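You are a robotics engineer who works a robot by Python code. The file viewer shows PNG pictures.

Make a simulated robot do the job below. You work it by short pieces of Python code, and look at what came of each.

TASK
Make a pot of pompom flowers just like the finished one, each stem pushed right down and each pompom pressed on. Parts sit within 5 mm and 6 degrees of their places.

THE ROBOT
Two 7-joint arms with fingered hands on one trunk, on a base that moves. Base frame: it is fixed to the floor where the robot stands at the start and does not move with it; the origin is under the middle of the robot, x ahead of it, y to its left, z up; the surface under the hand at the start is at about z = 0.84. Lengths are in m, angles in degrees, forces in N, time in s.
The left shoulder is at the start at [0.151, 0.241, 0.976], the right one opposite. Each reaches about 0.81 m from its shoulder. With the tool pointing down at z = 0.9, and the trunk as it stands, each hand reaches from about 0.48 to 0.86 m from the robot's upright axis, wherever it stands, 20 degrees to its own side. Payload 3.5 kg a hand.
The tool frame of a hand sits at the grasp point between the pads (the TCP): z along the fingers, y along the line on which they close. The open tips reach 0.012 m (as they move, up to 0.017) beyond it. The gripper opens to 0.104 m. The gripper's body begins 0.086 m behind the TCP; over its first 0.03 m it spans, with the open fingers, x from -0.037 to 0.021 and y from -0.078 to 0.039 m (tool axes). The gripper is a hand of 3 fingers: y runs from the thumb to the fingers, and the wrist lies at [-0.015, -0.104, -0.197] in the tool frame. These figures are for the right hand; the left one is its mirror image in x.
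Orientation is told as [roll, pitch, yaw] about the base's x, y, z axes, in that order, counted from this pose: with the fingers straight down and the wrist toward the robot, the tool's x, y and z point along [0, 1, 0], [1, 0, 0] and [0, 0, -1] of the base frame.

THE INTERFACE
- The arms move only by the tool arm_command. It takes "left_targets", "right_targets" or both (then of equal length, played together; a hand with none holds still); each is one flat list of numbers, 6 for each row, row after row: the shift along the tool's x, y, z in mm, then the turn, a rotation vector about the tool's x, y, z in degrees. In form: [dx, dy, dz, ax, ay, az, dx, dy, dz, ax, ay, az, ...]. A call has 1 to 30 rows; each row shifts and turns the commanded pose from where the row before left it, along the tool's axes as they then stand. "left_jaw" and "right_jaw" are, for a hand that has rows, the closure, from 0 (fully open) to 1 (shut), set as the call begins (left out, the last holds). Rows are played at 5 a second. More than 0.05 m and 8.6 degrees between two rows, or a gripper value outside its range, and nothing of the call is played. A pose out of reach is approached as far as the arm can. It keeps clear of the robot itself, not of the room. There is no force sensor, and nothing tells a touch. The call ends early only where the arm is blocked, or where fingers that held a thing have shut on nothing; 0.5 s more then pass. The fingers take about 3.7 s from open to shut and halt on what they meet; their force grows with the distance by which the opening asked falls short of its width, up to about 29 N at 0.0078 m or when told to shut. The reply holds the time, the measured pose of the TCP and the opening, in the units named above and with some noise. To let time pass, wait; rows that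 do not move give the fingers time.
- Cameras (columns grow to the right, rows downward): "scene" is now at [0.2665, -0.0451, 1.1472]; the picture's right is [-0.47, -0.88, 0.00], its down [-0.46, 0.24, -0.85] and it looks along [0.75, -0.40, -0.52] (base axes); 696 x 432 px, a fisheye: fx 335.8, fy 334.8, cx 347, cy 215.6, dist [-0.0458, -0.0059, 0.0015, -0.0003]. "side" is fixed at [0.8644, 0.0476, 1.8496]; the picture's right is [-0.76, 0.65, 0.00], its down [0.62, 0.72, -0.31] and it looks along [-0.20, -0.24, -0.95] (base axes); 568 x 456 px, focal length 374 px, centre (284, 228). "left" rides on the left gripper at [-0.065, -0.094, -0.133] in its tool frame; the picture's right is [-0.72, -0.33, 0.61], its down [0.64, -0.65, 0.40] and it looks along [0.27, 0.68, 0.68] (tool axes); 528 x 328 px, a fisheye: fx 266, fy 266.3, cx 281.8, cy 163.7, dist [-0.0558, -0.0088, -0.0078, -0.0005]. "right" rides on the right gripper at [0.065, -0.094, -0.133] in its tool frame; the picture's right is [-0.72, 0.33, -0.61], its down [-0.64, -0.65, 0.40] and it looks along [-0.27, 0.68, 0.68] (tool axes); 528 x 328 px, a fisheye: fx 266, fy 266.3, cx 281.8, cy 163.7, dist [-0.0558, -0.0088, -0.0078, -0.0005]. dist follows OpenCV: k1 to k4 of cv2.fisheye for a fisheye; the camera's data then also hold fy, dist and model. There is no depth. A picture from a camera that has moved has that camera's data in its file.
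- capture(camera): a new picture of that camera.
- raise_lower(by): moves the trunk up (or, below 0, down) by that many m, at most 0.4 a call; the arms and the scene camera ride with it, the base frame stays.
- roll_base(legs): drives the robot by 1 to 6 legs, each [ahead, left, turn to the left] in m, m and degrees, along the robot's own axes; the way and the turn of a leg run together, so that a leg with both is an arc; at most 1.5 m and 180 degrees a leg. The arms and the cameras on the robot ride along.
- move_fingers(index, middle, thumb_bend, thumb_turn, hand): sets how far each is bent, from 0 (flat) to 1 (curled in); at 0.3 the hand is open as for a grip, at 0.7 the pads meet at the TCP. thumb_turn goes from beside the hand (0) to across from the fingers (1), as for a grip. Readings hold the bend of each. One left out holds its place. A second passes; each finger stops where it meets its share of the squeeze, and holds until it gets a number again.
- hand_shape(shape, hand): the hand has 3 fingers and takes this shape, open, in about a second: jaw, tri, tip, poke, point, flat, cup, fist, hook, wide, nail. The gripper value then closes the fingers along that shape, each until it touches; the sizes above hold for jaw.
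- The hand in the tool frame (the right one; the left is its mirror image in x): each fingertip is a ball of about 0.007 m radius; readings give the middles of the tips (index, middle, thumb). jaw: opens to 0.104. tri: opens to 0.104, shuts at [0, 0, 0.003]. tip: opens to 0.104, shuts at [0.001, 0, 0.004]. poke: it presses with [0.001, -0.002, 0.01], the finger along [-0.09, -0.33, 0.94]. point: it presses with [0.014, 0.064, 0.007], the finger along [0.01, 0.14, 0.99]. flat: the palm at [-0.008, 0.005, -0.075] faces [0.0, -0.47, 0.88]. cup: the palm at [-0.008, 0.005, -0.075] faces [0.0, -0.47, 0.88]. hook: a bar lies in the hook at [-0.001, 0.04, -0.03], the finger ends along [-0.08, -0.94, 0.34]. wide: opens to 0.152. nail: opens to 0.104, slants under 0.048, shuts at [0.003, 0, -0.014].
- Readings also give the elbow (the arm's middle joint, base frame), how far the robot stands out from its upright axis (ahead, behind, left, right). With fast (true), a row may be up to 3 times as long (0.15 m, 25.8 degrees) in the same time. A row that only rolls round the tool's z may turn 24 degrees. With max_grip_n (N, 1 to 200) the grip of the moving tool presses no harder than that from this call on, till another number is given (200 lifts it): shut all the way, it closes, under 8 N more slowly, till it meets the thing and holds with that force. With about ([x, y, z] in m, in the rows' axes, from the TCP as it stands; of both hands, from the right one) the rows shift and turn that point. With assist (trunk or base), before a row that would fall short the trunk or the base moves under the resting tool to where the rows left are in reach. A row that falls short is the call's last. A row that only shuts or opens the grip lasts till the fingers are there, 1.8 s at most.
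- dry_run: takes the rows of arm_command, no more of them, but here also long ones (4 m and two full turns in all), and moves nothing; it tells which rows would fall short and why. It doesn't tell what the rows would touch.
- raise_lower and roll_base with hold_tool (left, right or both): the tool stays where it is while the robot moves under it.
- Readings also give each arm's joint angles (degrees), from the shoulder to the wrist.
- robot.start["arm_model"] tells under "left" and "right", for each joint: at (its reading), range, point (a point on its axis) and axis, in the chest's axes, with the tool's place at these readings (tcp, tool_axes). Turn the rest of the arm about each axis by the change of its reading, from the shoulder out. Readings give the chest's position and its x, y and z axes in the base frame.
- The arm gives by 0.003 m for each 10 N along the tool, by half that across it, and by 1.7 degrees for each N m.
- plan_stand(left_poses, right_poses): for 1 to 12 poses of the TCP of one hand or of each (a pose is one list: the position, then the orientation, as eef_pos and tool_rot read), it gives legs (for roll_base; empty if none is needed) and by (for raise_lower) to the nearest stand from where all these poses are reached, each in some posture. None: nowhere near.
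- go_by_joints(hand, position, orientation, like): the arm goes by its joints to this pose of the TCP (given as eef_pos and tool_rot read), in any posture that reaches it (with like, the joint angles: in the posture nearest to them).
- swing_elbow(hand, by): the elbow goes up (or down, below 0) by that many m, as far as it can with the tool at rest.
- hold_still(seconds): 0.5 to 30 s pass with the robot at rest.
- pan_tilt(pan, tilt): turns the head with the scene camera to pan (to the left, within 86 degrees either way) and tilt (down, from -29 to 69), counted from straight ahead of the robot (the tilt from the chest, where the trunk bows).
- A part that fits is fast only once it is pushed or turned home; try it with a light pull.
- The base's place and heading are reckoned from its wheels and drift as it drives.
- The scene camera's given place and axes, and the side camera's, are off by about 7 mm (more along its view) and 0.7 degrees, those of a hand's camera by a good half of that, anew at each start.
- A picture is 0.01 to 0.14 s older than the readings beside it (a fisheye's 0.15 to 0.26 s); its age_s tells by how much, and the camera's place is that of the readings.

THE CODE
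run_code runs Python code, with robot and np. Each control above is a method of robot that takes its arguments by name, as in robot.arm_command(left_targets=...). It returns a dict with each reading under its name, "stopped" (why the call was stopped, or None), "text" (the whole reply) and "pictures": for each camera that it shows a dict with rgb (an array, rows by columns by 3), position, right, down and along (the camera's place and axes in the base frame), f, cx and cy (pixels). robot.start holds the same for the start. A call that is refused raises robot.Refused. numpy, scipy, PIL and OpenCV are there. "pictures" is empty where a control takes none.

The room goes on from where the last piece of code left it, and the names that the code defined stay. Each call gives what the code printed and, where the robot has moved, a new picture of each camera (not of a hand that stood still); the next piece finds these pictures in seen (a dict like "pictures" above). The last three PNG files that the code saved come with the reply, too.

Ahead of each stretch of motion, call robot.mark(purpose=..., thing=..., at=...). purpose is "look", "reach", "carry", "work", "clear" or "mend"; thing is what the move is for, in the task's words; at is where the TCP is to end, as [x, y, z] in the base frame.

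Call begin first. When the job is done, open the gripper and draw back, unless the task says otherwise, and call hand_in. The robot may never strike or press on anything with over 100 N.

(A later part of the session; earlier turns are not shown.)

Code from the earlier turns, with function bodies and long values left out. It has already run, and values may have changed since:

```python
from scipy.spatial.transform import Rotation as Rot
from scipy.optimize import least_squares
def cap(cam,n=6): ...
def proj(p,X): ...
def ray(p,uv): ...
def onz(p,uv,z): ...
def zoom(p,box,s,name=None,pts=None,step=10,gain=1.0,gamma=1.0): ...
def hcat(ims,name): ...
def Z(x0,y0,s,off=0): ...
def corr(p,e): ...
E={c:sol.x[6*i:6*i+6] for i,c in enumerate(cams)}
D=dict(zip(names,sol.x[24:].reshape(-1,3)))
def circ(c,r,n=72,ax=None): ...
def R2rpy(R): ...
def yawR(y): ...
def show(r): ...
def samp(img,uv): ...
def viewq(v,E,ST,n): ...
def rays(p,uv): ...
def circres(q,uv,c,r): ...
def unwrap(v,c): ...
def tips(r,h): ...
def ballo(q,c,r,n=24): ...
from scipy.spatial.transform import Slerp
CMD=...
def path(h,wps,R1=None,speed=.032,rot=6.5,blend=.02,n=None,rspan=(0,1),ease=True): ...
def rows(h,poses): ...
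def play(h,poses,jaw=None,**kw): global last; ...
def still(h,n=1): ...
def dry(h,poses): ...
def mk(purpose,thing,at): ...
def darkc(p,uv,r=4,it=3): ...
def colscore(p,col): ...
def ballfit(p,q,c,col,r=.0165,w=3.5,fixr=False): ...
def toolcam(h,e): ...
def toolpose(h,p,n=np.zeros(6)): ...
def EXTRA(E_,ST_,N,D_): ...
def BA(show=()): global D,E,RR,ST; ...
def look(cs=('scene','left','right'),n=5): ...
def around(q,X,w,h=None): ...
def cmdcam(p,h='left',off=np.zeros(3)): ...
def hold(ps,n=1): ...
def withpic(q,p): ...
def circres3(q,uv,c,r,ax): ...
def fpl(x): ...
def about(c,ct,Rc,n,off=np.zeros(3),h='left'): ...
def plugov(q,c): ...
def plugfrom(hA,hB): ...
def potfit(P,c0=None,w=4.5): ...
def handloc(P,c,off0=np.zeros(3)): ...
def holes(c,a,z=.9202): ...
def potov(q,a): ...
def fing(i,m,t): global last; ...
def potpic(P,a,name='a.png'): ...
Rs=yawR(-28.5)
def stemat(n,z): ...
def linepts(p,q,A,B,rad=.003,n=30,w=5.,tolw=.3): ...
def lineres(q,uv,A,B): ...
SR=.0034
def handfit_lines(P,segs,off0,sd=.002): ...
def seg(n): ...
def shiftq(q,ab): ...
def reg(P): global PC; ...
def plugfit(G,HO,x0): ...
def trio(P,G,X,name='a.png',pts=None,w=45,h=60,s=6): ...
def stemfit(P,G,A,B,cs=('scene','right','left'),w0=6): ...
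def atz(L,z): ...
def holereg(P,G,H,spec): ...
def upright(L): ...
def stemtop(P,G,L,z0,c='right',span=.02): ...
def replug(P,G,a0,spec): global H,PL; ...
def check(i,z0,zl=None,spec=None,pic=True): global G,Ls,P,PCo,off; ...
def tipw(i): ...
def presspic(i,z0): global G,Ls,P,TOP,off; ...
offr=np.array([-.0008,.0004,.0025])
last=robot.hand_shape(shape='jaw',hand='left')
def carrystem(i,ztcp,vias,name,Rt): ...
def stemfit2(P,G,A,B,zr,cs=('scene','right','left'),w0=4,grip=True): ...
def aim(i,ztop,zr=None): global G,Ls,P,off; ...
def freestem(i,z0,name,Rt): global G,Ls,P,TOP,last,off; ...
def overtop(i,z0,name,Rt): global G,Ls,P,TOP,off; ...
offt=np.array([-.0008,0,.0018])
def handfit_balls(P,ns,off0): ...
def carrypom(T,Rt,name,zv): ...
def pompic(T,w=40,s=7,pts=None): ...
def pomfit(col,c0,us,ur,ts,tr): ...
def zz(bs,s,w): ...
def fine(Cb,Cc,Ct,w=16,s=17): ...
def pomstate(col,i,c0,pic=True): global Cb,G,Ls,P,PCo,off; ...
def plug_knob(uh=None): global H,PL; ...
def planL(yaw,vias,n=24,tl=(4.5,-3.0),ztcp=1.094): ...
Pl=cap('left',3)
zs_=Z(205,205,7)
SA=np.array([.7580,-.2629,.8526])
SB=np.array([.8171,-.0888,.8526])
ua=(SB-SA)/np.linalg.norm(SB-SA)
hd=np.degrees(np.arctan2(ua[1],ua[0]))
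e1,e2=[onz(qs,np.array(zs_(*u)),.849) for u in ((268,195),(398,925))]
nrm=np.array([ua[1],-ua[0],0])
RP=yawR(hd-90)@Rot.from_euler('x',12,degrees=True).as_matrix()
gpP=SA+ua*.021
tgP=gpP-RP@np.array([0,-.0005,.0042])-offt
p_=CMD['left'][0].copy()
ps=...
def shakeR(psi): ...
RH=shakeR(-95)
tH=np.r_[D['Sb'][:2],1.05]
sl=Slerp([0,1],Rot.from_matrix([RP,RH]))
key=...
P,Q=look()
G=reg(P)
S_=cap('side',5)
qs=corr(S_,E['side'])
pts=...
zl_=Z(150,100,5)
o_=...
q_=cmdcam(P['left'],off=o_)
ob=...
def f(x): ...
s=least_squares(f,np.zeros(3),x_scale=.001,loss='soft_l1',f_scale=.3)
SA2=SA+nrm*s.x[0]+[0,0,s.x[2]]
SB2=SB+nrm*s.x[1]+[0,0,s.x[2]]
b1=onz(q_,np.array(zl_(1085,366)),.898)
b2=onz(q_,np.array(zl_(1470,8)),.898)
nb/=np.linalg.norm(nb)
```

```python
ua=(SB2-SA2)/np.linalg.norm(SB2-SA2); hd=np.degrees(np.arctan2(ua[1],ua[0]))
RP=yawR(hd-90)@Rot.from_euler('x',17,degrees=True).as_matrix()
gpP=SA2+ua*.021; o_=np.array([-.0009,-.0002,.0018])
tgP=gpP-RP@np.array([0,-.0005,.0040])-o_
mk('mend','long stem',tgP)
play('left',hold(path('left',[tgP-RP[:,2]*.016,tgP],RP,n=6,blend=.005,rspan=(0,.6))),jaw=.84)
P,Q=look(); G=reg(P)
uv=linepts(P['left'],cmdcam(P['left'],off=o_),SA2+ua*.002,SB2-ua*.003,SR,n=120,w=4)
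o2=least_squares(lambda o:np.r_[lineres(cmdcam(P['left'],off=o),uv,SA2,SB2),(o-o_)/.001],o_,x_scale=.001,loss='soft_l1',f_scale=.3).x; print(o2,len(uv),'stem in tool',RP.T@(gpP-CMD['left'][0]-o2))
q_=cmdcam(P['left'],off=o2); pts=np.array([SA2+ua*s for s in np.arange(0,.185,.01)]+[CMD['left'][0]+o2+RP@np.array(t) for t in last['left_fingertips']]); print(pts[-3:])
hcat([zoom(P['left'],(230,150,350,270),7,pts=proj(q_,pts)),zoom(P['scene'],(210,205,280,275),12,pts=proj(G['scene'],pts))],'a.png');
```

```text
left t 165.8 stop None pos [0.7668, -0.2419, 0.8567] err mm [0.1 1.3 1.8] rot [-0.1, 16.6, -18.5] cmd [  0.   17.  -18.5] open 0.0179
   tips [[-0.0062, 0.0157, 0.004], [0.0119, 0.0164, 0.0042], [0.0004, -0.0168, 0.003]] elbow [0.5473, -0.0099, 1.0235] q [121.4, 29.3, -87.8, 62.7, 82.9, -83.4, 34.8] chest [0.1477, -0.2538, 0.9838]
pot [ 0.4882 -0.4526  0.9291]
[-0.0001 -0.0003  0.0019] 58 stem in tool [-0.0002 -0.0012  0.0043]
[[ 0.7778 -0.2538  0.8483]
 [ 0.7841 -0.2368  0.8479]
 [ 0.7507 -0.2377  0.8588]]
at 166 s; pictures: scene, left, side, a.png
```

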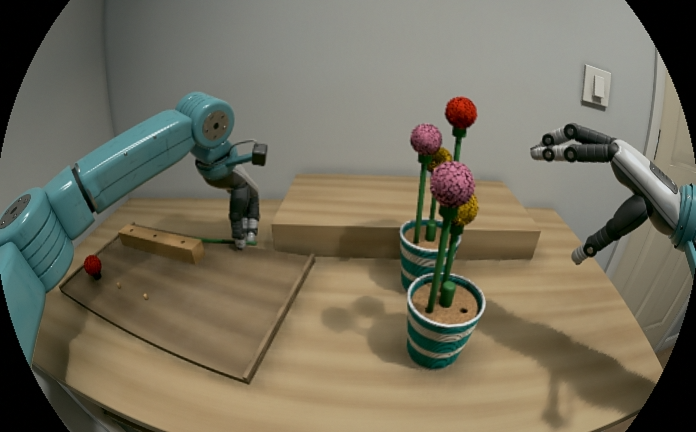

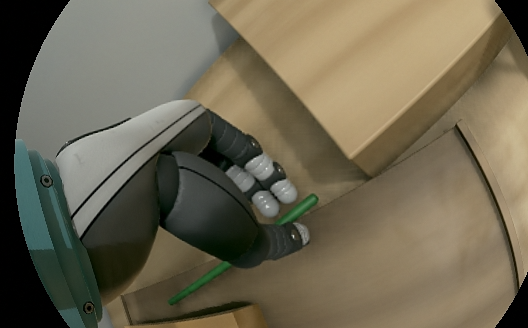

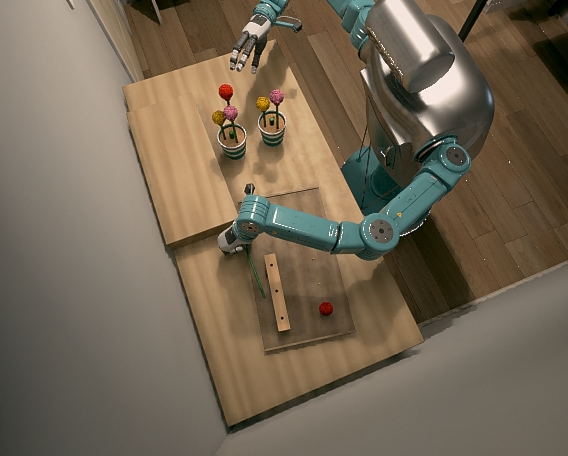

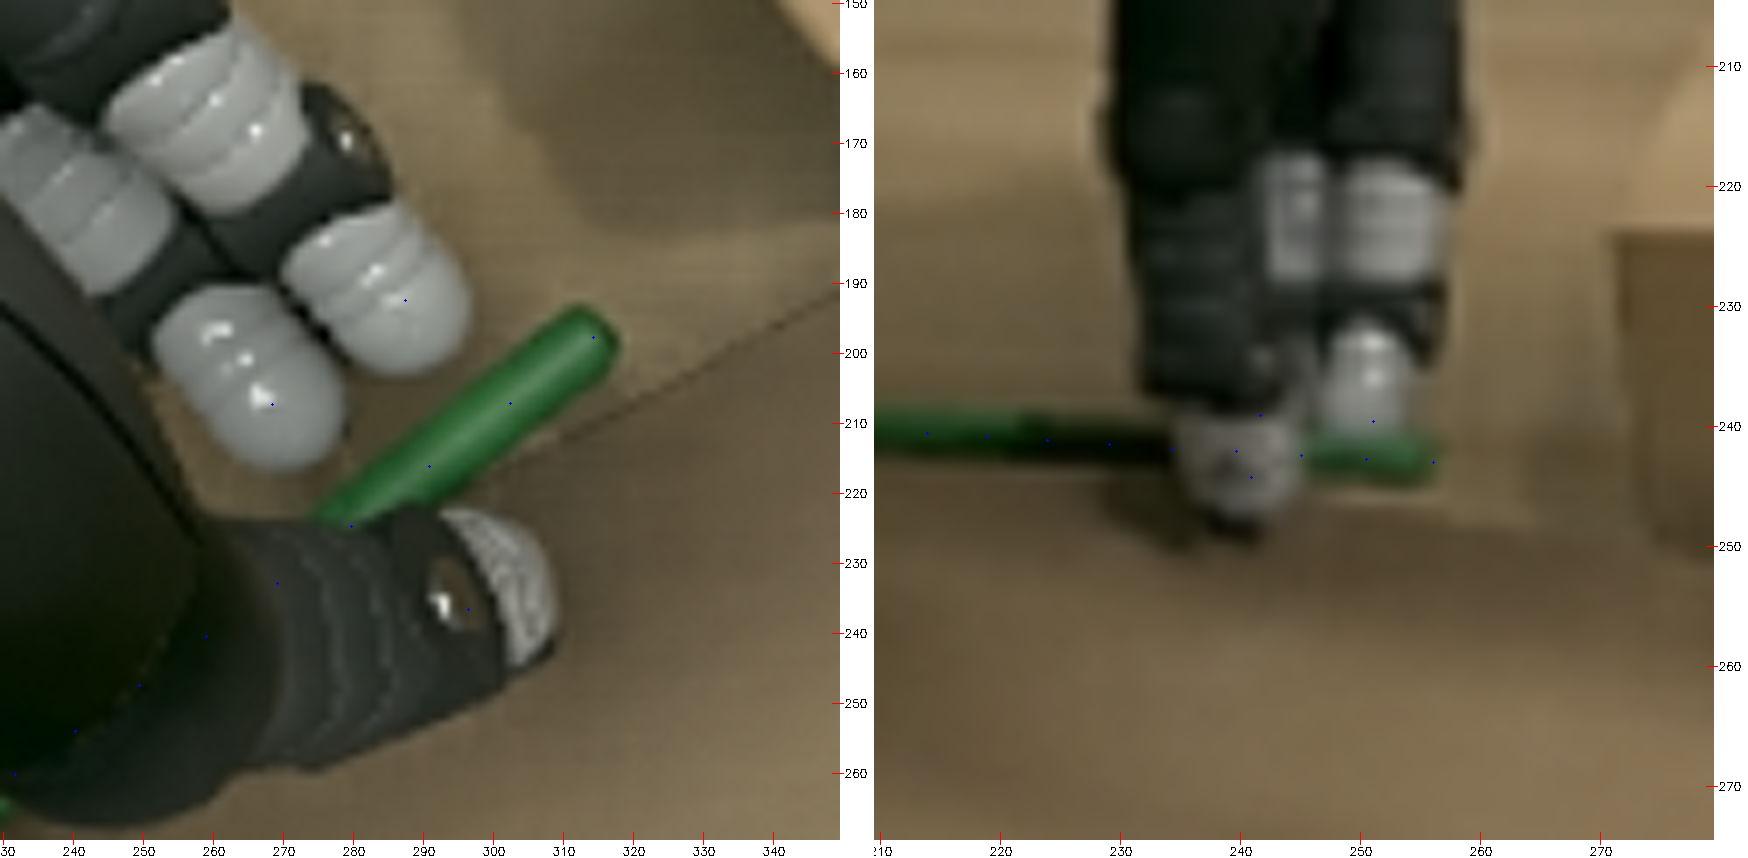

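```python
p_=CMD['left'][0].copy()
play('left',hold([(p_+[-.0003,0,-.0009],RP)],2),jaw=1,max_grip_n=8)
P,Q=look(); G=reg(P)
q_=cmdcam(P['left'],off=o2); pts=np.array([SA2+ua*s for s in np.arange(0,.185,.01)]+[CMD['left'][0]+o2+RP@np.array(t) for t in P['left']['read']['left_fingertips']]); print(P['left']['read']['left_fingertips'],P['left']['read']['left_bend'])
hcat([zoom(P['left'],(150,150,350,320),5,pts=proj(q_,pts)),zoom(P['scene'],(210,205,280,275),12,pts=proj(G['scene'],pts))],'a.png'); print(last['text'][:900])
```

```text
left t 167.6 stop None pos [0.7666, -0.2424, 0.8567] err mm [0.2 0.8 2.7] rot [-0.1, 17.0, -18.7] cmd [  0.   17.  -18.5] open 0.0015
   tips [[-0.0061, 0.0064, 0.0037], [0.0118, 0.0061, 0.0044], [-0.0003, -0.0123, 0.0034]] elbow [0.5473, -0.0099, 1.0235] q [121.4, 29.2, -87.7, 62.5, 83.0, -83.5, 34.6] chest [0.1474, -0.2538, 0.9838]
pot [ 0.4886 -0.4526  0.9289]
Traceback (most recent call last):
  File "code114", line 5, in <module>
    q_=cmdcam(P['left'],off=o2); pts=np.array([SA2+ua*s for s in np.arange(0,.185,.01)]+[CMD['left'][0]+o2+RP@np.array(t) for t in P['left']['read']['left_fingertips']]); print(P['left']['read']['left_fingertips'],P['left']['read']['left_bend'])
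                                                                                                                                   ~~~~~~~~~~~~~~~~~^^^^^^^^^^^^^^^^^^^
KeyError: 'left_fingertips'
at 168 s; pictures: scene, left, side
```

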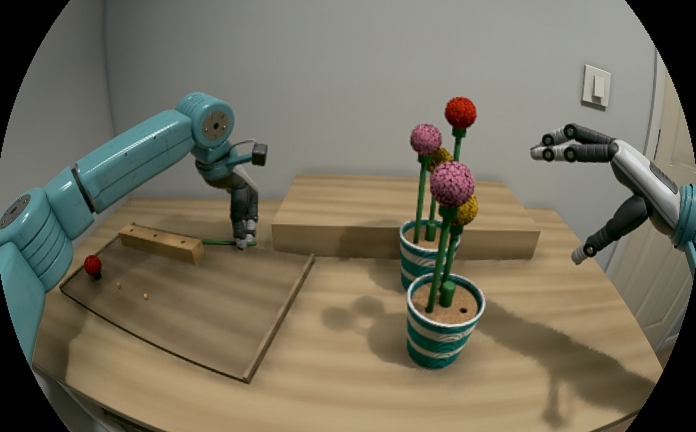

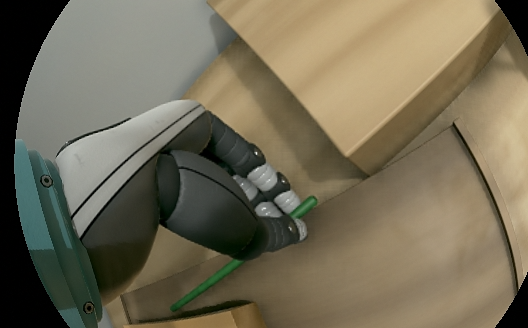

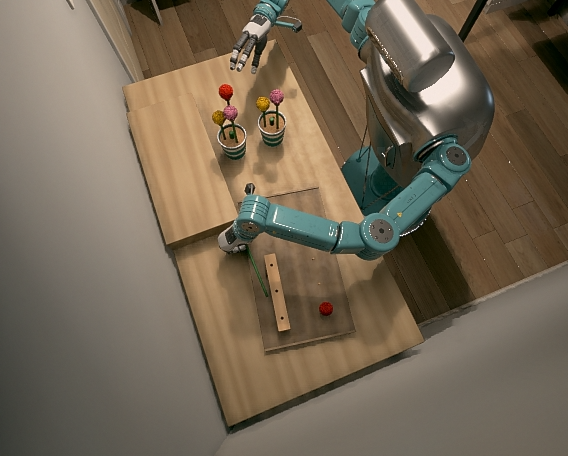

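```python
p_=CMD['left'][0].copy()
mk('mend','long stem',p_+[0,0,.05])
play('left',hold([(p_+[0,0,d],RP) for d in (.004,.011,.019,.027,.035,.043,.05)]))
P,Q=look(); G=reg(P); S_=cap('side',5); qs=corr(S_,E['side'])
o2=np.array([-.0003,0,-.001])
q_=cmdcam(P['left'],off=o2); A3=CMD['left'][0]+o2+RP@np.array([-.021,-.003,.004]); pts=np.array([A3+RP[:,0]*s for s in np.arange(0,.185,.01)]+[CMD['left'][0]+o2+RP@np.array(t) for t in last['left_fingertips']])
hcat([zoom(P['left'],(150,150,350,328),5,pts=proj(q_,pts)),zoom(P['scene'],(140,165,280,275),7,pts=proj(G['scene'],pts))],'a.png');
```

```text
left t 169.4 stop None pos [0.7667, -0.2434, 0.9045] err mm [ 0.3 -0.2  0.5] rot [-0.1, 16.9, -18.7] cmd [  0.   17.  -18.5] open 0.001
   tips [[-0.0061, 0.0064, 0.0037], [0.0118, 0.0061, 0.0044], [-0.0005, -0.0103, 0.0025]] elbow [0.5411, -0.0243, 1.0485] q [126.6, 26.6, -87.7, 57.0, 85.8, -87.6, 31.5] chest [0.1477, -0.2539, 0.9837]
pot [ 0.4883 -0.4526  0.929 ]
at 169 s; pictures: scene, left, side
```

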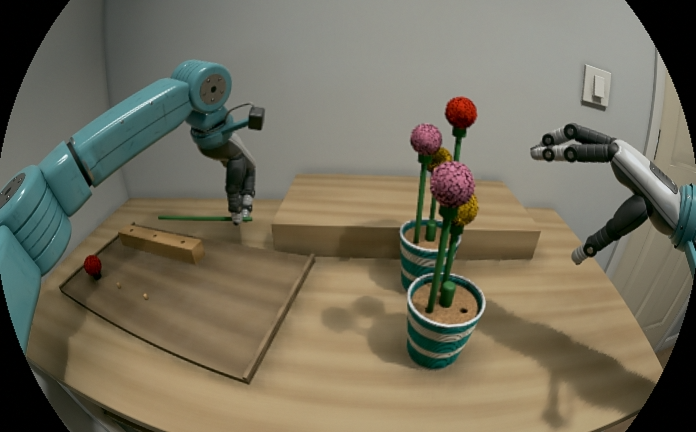

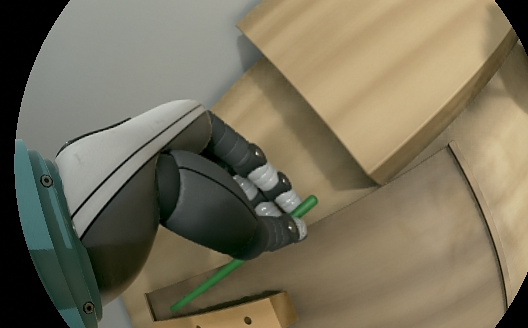

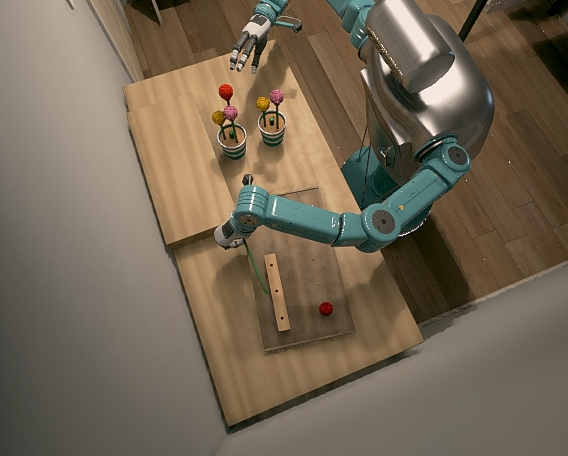

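```python
def heldline(cams,A,B,R,ws=(9,3,2),prior=None):
    A=A.copy();B=B.copy()
    for w in ws:
        u=(B-A)/np.linalg.norm(B-A)
        ob=[(q,linepts(p,q,A+u*.003,B-u*.003,.0036,n=n,w=w,tolw=t)) for p,q,n,t in cams]
        def mkL(x): return A+R[:,1]*x[0]+R[:,2]*x[1],B+R[:,1]*x[2]+R[:,2]*x[3]
        s=least_squares(lambda x:np.concatenate([lineres(q,uv,*mkL(x)) for q,uv in ob]+[(mkL(x)[0]-prior)/.001]),np.zeros(4),x_scale=.001,loss='soft_l1',f_scale=.3); A,B=mkL(s.x)
    print([(len(uv),round(float(np.mean(lineres(q,uv,A,B))),2),round(float(np.std(lineres(q,uv,A,B))),2)) for q,uv in ob if len(uv)]); return A,B
A4,B4=heldline([(P['left'],q_,100,.3),(P['scene'],G['scene'],50,.4),(S_,qs,50,.6)],A3,A3+RP@np.array([.184,-.008,0]),RP,prior=A3)
At,Bt=[RP.T@(X-CMD['left'][0]-o2) for X in (A4,B4)]; print(At,Bt)
pts=np.linspace(A4,B4,15)
hcat([zoom(P['left'],(150,150,350,328),4,pts=proj(q_,pts)),zoom(P['scene'],(140,165,280,275),5,pts=proj(G['scene'],pts)),zoom(S_,(225,225,290,310),6,pts=proj(qs,pts))],'a.png');
RH=shakeR(-95); RH=upright((RH@Bt,RH@At))@RH
HS=D['Sb'].copy(); tH=HS+[0,0,.013]-RH@Bt-offt
p_=CMD['left'][0].copy()
ps=hold(path('left',[p_+[0,0,.09],[.757,-.20,1.09],tH+[0,0,.035],tH],RH,blend=.02,n=24,rspan=(.05,.88)),2)
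print(len(ps),robot.dry_run(left_targets=rows('left',ps))['text'])
for p,R in ps[::2]: print(np.round(p,3),'tip',np.round(p+R@Bt,3),'wrist',np.round(p+R@[.015,-.104,-.197],3))
```

```text
[(39, 0.03, 0.22), (44, -0.01, 0.12), (3, 0.32, 0.12)]
[-0.021  -0.0019  0.0037] [ 0.163  -0.0091  0.005 ]
26 every row is in reach
left fingertips at the last pose, as now bent (base frame): [[0.758, -0.141, 1.061], [0.759, -0.141, 1.043], [0.742, -0.139, 1.054]]
[ 0.766 -0.243  0.909] tip [ 0.809 -0.085  0.907] wrist [ 0.732 -0.216  1.127]
[ 0.766 -0.243  0.924] tip [ 0.807 -0.085  0.916] wrist [ 0.732 -0.209  1.142]
[ 0.766 -0.243  0.945] tip [ 0.802 -0.087  0.916] wrist [ 0.731 -0.18   1.156]
[ 0.766 -0.243  0.972] tip [ 0.795 -0.092  0.915] wrist [ 0.729 -0.145  1.169]
[ 0.765 -0.238  1.001] tip [ 0.786 -0.1    0.916] wrist [ 0.724 -0.106  1.176]
[ 0.763 -0.227  1.031] tip [ 0.777 -0.109  0.918] wrist [ 0.715 -0.063  1.175]
[ 0.76  -0.213  1.06 ] tip [ 0.767 -0.121  0.925] wrist [ 0.704 -0.025  1.167]
[ 0.757 -0.195  1.083] tip [ 0.76  -0.133  0.931] wrist [0.692 0.008 1.149]
[ 0.755 -0.17   1.088] tip [ 0.754 -0.139  0.928] wrist [0.68  0.039 1.114]
[ 0.754 -0.148  1.084] tip [ 0.751 -0.145  0.92 ] wrist [0.67  0.058 1.074]
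[ 0.753 -0.139  1.071] tip [ 0.75  -0.143  0.908] wrist [0.668 0.066 1.053]
[ 0.753 -0.137  1.058] tip [ 0.75  -0.141  0.895] wrist [0.668 0.068 1.04 ]
[ 0.753 -0.137  1.054] tip [ 0.75 -0.14  0.89] wrist [0.668 0.069 1.036]
at 169 s; pictures: scene, side, a.png
```

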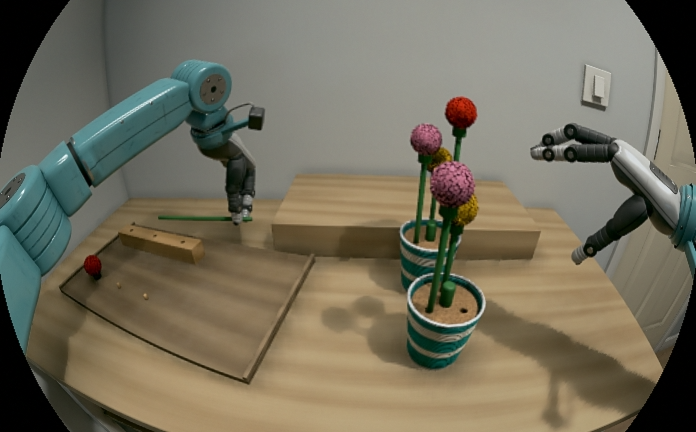

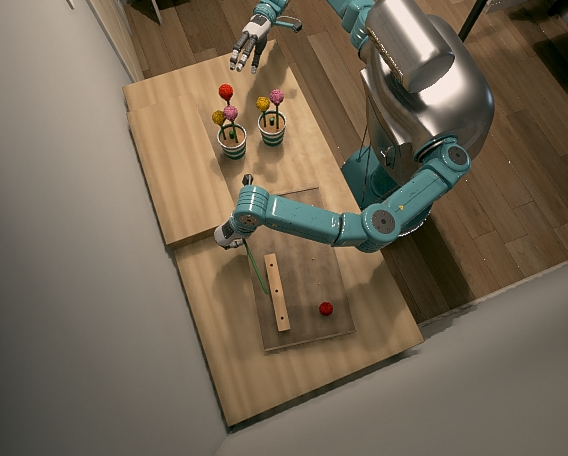

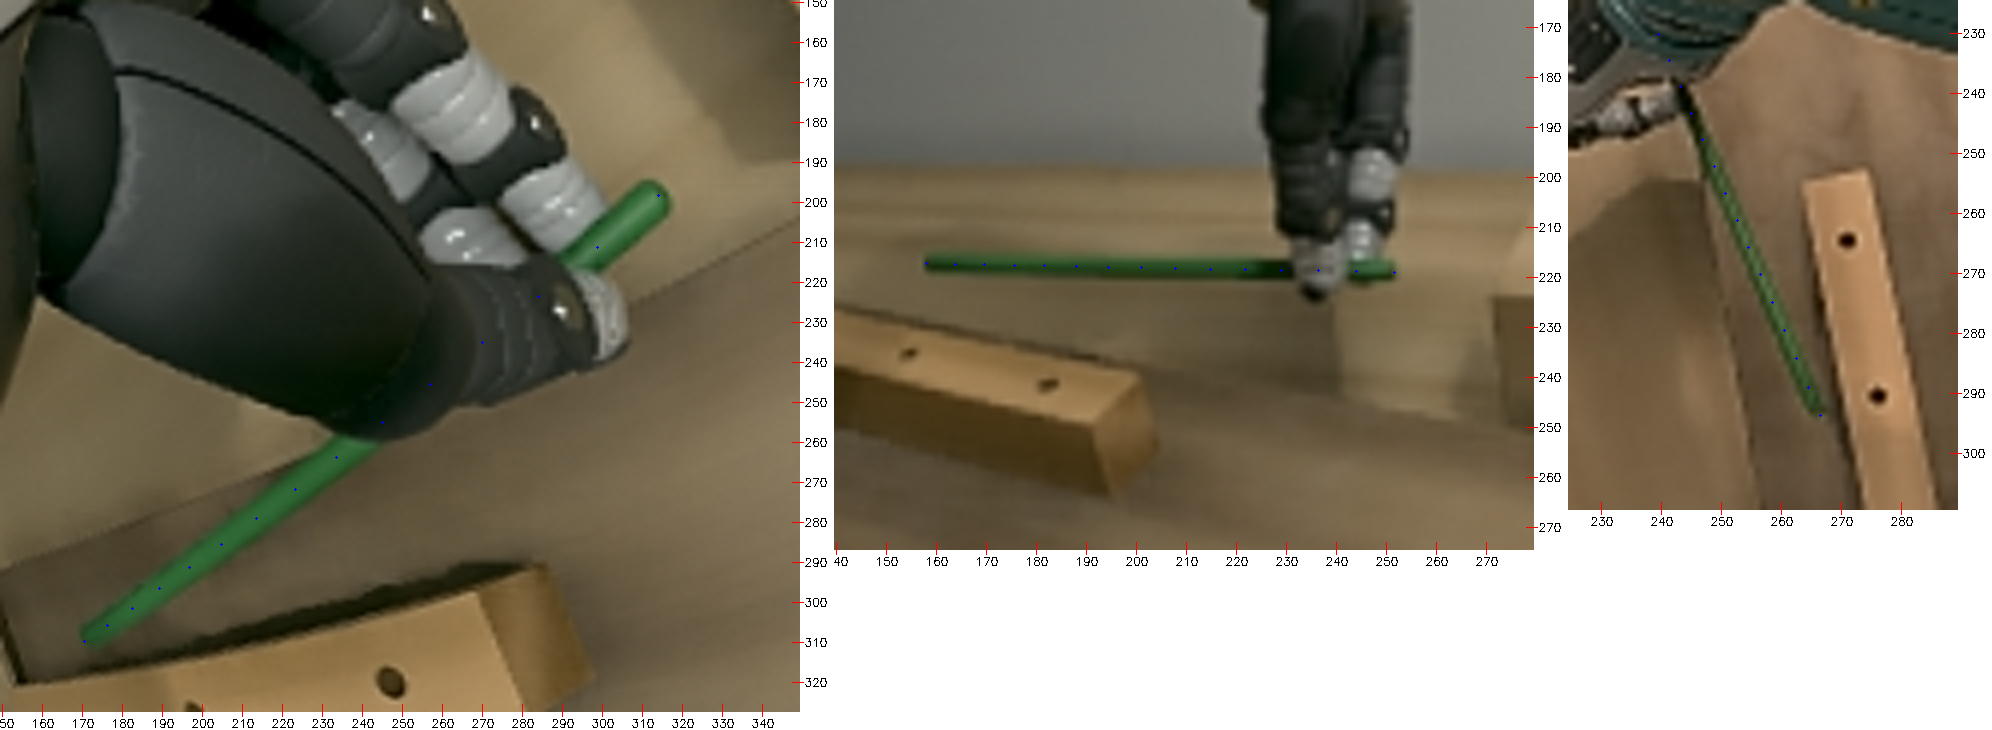

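```python
mk('mend','long stem',tH-[0,0,.042])
play('left',ps)
def rackaim(o0,wz=(7,3,2)):
    global P,G,o2,q_,A4,B4,gs
    P,Q=look(); G=reg(P)
    q_=cmdcam(P['left'],off=o0)
    u=darkc(P['left'],proj(q_,HS)[0],5,it=8); us=darkc(P['scene'],proj(G['scene'],HS)[0],3,it=8)
    print('hole px',u,proj(q_,HS)[0],us,proj(G['scene'],HS)[0])
    R=CMD['left'][1]; A,B=[CMD['left'][0]+o0+R@X for X in (At,Bt)]
    pts=np.array(list(np.linspace(A,B,15))+list(circ(HS,.0045,12))+[D['rk1'],D['rk2'],D['Lb'],D['box']])
    hcat([zoom(P['left'],(120,260,230,328),9,pts=proj(q_,pts)),zoom(P['scene'],(145,205,215,265),12,pts=proj(G['scene'],pts))],'a.png')
rackaim(offt)
```

```text
left t 174.6 stop None pos [0.7522, -0.136, 1.0551] err mm [-1.1  0.8  1.5] rot [-89.6, -2.4, -4.9] cmd [-89.6  -2.2  -5. ] open 0.0016
   tips [[-0.0056, 0.0065, 0.0044], [0.0118, 0.0061, 0.0044], [-0.0005, -0.0103, 0.0025]] elbow [0.4313, 0.2037, 0.9547] q [87.6, 75.4, -48.9, 94.8, 138.7, -27.2, 38.2] chest [0.1477, -0.2538, 0.9837]
pot [ 0.4882 -0.4526  0.9291]
hole px [165.9656 313.1099] [165.3372 313.3994] [182.3319 241.3536] [182.8718 241.5173]
at 175 s; pictures: scene, left, side, a.png
```

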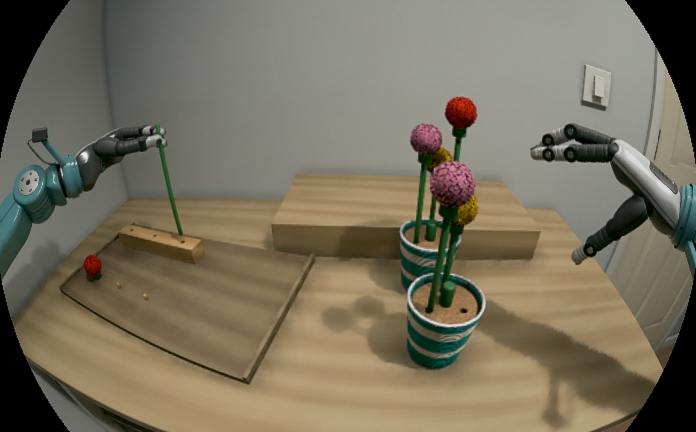

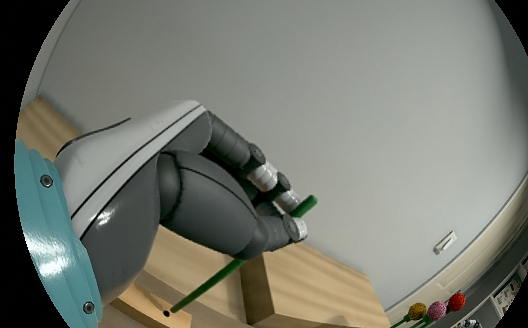

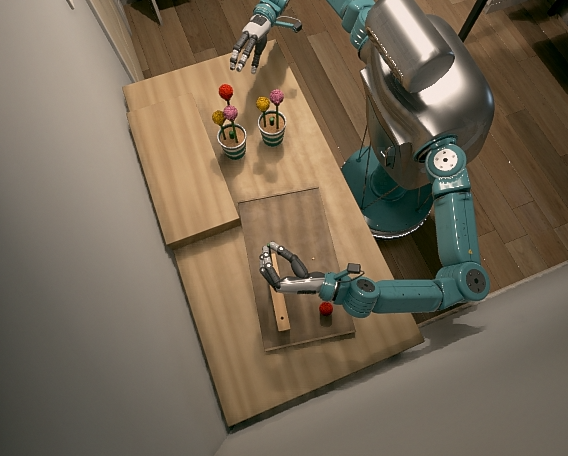

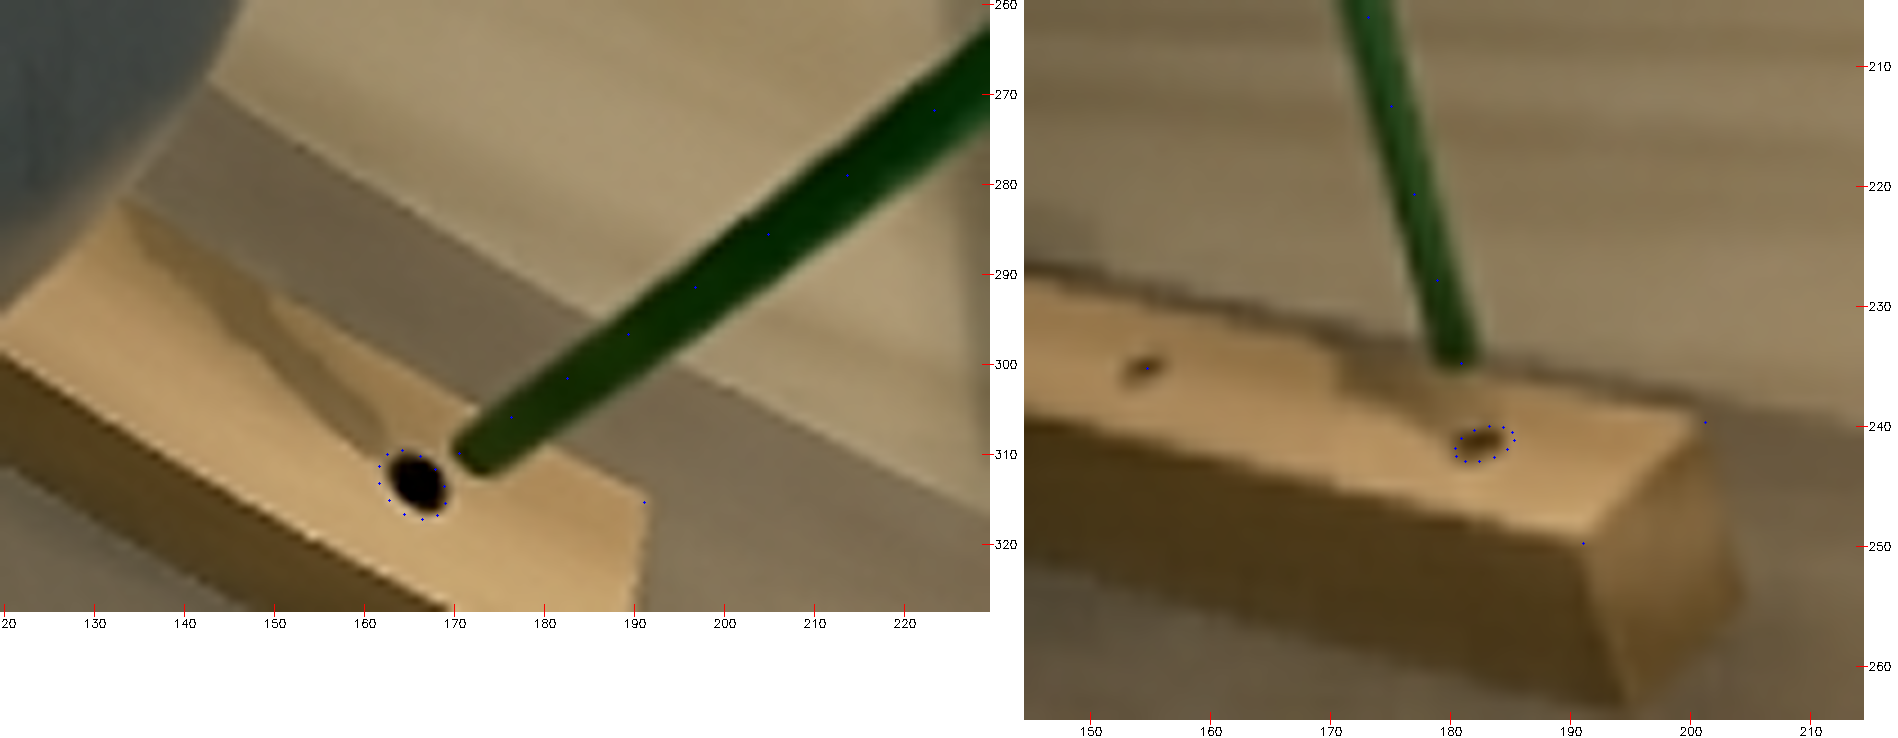

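```python
def relerr(cams,A,B,hole):
    N=[];e=[]
    for p,q,uh in cams:
        uv=linepts(p,q,A,B,.0036,n=60,w=3,tolw=.3); r=rays(q,uv[:,:2]); w=np.ones(len(r))
        for it in range(4):
            n=np.linalg.svd(r*w[:,None])[2][-1]; d=r@n*q['f']; w=1/(1+(d/.3)**2)
        dist=np.linalg.norm(hole-q['position']); N.append(n); e.append(ray(q,uh)@n*dist); print(len(uv),np.round(np.median(abs(d)),2),np.round(n,3),round(e[-1]*1000,2))
    N=np.array(N); ax=np.linalg.svd(N)[2][-1]; ax*=np.sign(ax[2])
    return np.linalg.lstsq(N[:,:2],np.array(e),rcond=None)[0],ax
u=darkc(P['left'],proj(q_,HS)[0]+[.3,-.1],3.6,it=8); us=darkc(P['scene'],proj(G['scene'],HS)[0],3,it=8); print(u,us)
dxy,ax=relerr([(P['left'],q_,u),(P['scene'],G['scene'],us)],HS+[0,0,.018],HS+[0,0,.14],HS); print('move by',dxy*1000,'tilt',np.degrees(ax[:2]))
```

```text
[166.0177 313.1667] [182.3319 241.3536]
51 0.04 [-0.866 -0.499  0.007] -0.95
60 0.03 [-0.315  0.949  0.001] 0.66
move by [0.5857 0.8916] tilt [0.3912 0.069 ]
at 175 s; pictures: none, as the robot has not moved
```

```python
p_=CMD['left'][0].copy(); d3=np.r_[dxy,0]
play('left',hold([(p_+d3*k-[0,0,d],RH) for k,d in ((.6,.003),(1,.007),(1,.011),(1,.0145),(1,.0175))]))
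rackaim(offt)
```

```text
left t 175.9 stop None pos [0.7531, -0.134, 1.0385] err mm [-0.8  1.9  2.4] rot [-89.6, -2.4, -4.9] cmd [-89.6  -2.2  -5. ] open 0.0016
   tips [[-0.0056, 0.0065, 0.0044], [0.0118, 0.0061, 0.0044], [-0.0005, -0.0103, 0.0025]] elbow [0.4315, 0.2026, 0.9474] q [83.0, 75.5, -46.8, 95.0, 142.0, -26.3, 33.3] chest [0.1478, -0.2538, 0.9837]
pot [ 0.4883 -0.4526  0.929 ]
hole px [174.8522 308.4028] [173.371  309.0909] [181.4932 238.9984] [182.8789 241.5478]
at 176 s; pictures: scene, left, side, a.png
```

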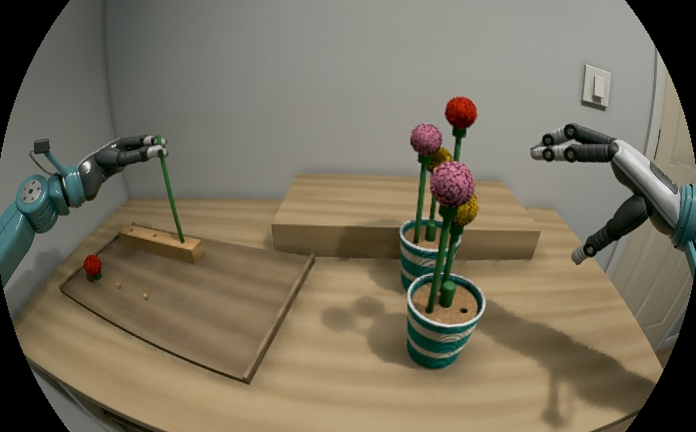

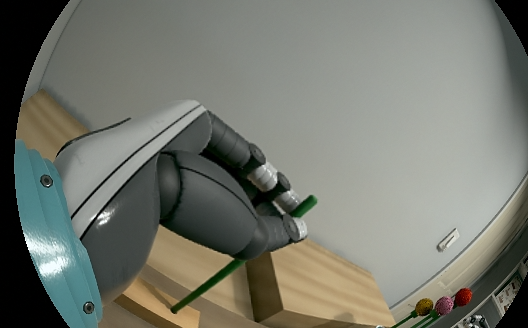

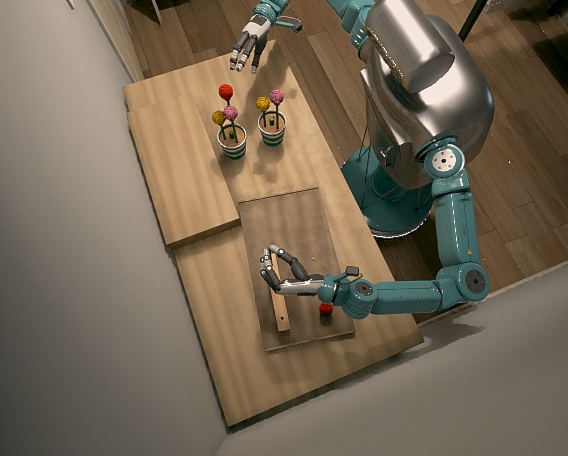

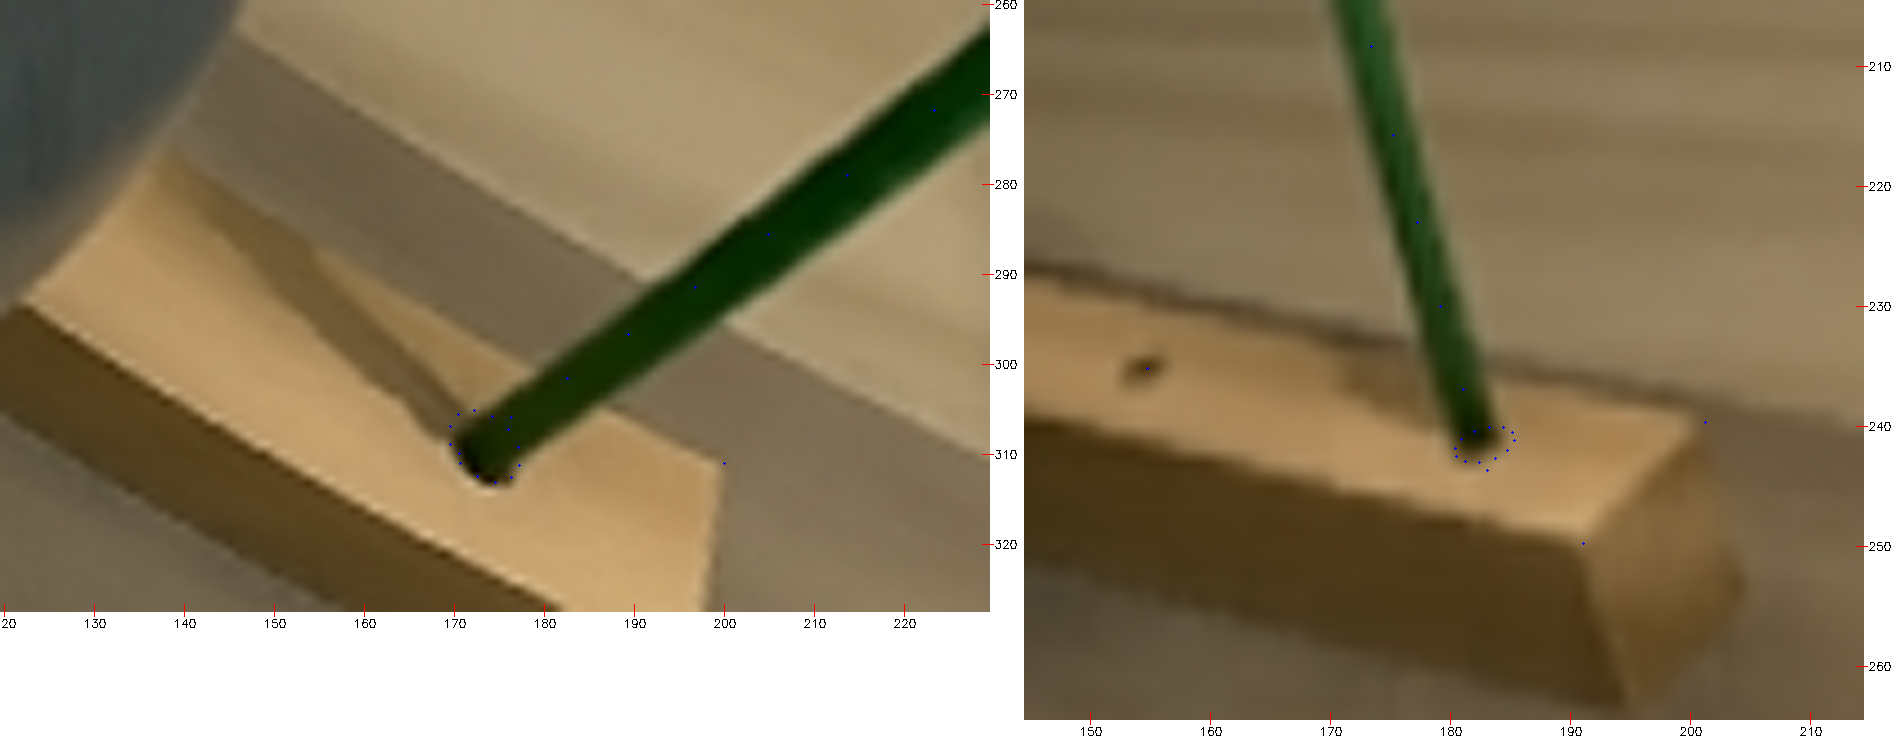

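```python
def topinhand():
    q=cmdcam(P['left']); R=CMD['left'][1]; s=np.arange(-.012,.008,.0002); ut=(Bt-At)/np.linalg.norm(Bt-At)
    g=samp(colscore(P['left'],'green'),proj(q,CMD['left'][0]+(At+s[:,None]*ut)@R.T)); return s[np.where(g>g[-10:].mean()/2)[0][0]]
t0_=topinhand(); print('top edge',t0_)
assert t0_>-.0035
p_=CMD['left'][0].copy()
play('left',hold([(p_+[-.0003*k,-.0008*k,-.0262*k],RH) for k in (.1,.28,.5,.72,.9,1)]))
rackaim(offt); print('top edge',topinhand())
```

```text
top edge 3.122502256758253e-17
left t 177.4 stop None pos [0.7526, -0.1379, 1.0127] err mm [-1.  -1.2  2.8] rot [-89.6, -2.4, -4.9] cmd [-89.6  -2.2  -5. ] open 0.0016
   tips [[-0.0056, 0.0065, 0.0044], [0.0118, 0.0061, 0.0044], [-0.0005, -0.0103, 0.0025]] elbow [0.4305, 0.2071, 0.9366] q [76.3, 75.5, -43.7, 96.1, 146.4, -24.4, 26.8] chest [0.1477, -0.2539, 0.9837]
pot [ 0.4883 -0.4525  0.929 ]
hole px [185.4151 299.0155] [184.935  300.2552] [181.6451 238.9804] [182.877  241.5269]
top edge 3.122502256758253e-17
at 177 s; pictures: scene, left, side, a.png
```

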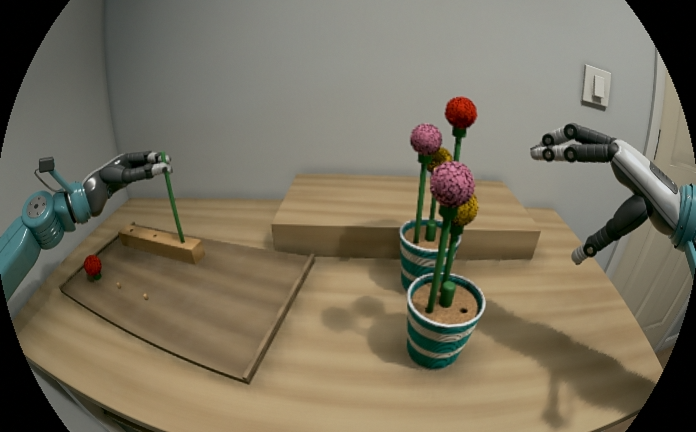

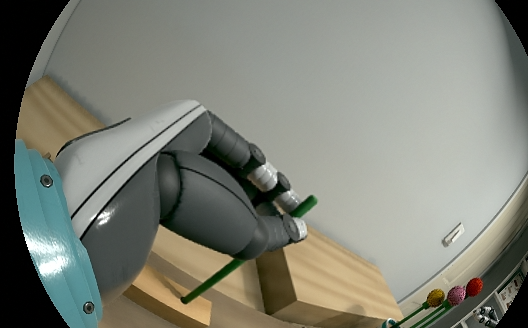

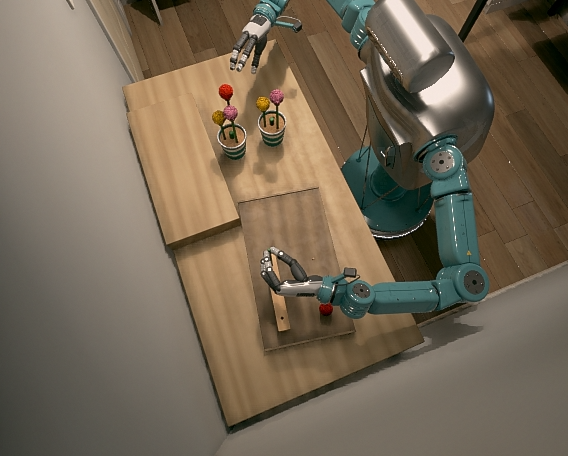

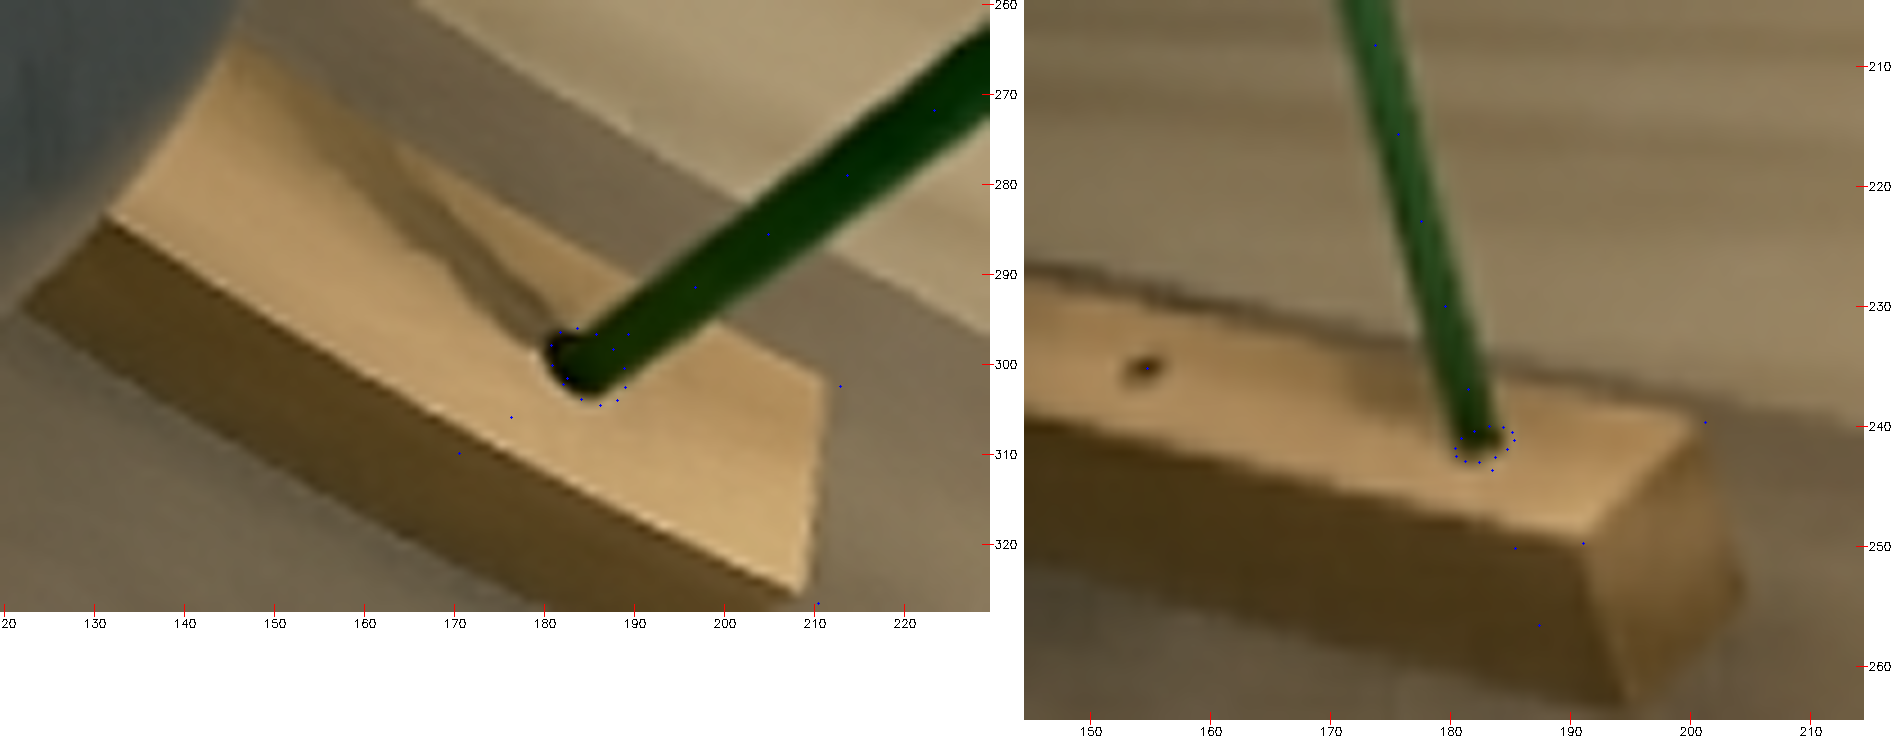

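```python
p_=CMD['left'][0].copy()
Rs2=yawR(-35)
hv=np.r_[HS[:2],1.056]-offr
mk('mend','long stem',hv-[0,0,.04])
play('left',[(p_+[0,0,.0002*k],RH) for k in (1,2,3)],jaw=.55)
ps=hold(path('left',[p_+[0,.004,.03],hv],Rs2,blend=.01,n=17,rspan=(.02,1)))
print(len(ps),robot.dry_run(left_targets=rows('left',ps))['text'], max(np.linalg.norm(np.array(rows('left',ps)).reshape(-1,6)[:,3:],axis=1)))
rackaim(offt)
```

```text
left t 179.4 stop None pos [0.7549, -0.1365, 1.0108] err mm [1.3 0.2 0.3] rot [-89.5, -2.3, -4.9] cmd [-89.6  -2.2  -5. ] open 0.0451
   tips [[-0.0055, 0.0315, 0.0042], [0.0106, 0.0308, 0.0035], [-0.0003, -0.0328, 0.0032]] elbow [0.4305, 0.2071, 0.9366] q [76.3, 75.3, -43.7, 95.7, 146.3, -24.7, 26.7] chest [0.1478, -0.2538, 0.9837]
18 every row is in reach
left fingertips at the last pose, as now bent (base frame): [[0.772, -0.163, 1.05], [0.781, -0.149, 1.05], [0.723, -0.122, 1.051]] 7.522241544911995
pot [ 0.4883 -0.4525  0.929 ]
hole px [186.357  298.4813] [184.6291 300.4702] [181.6237 239.1237] [182.8807 241.5362]
at 179 s; pictures: scene, left, side, a.png
```

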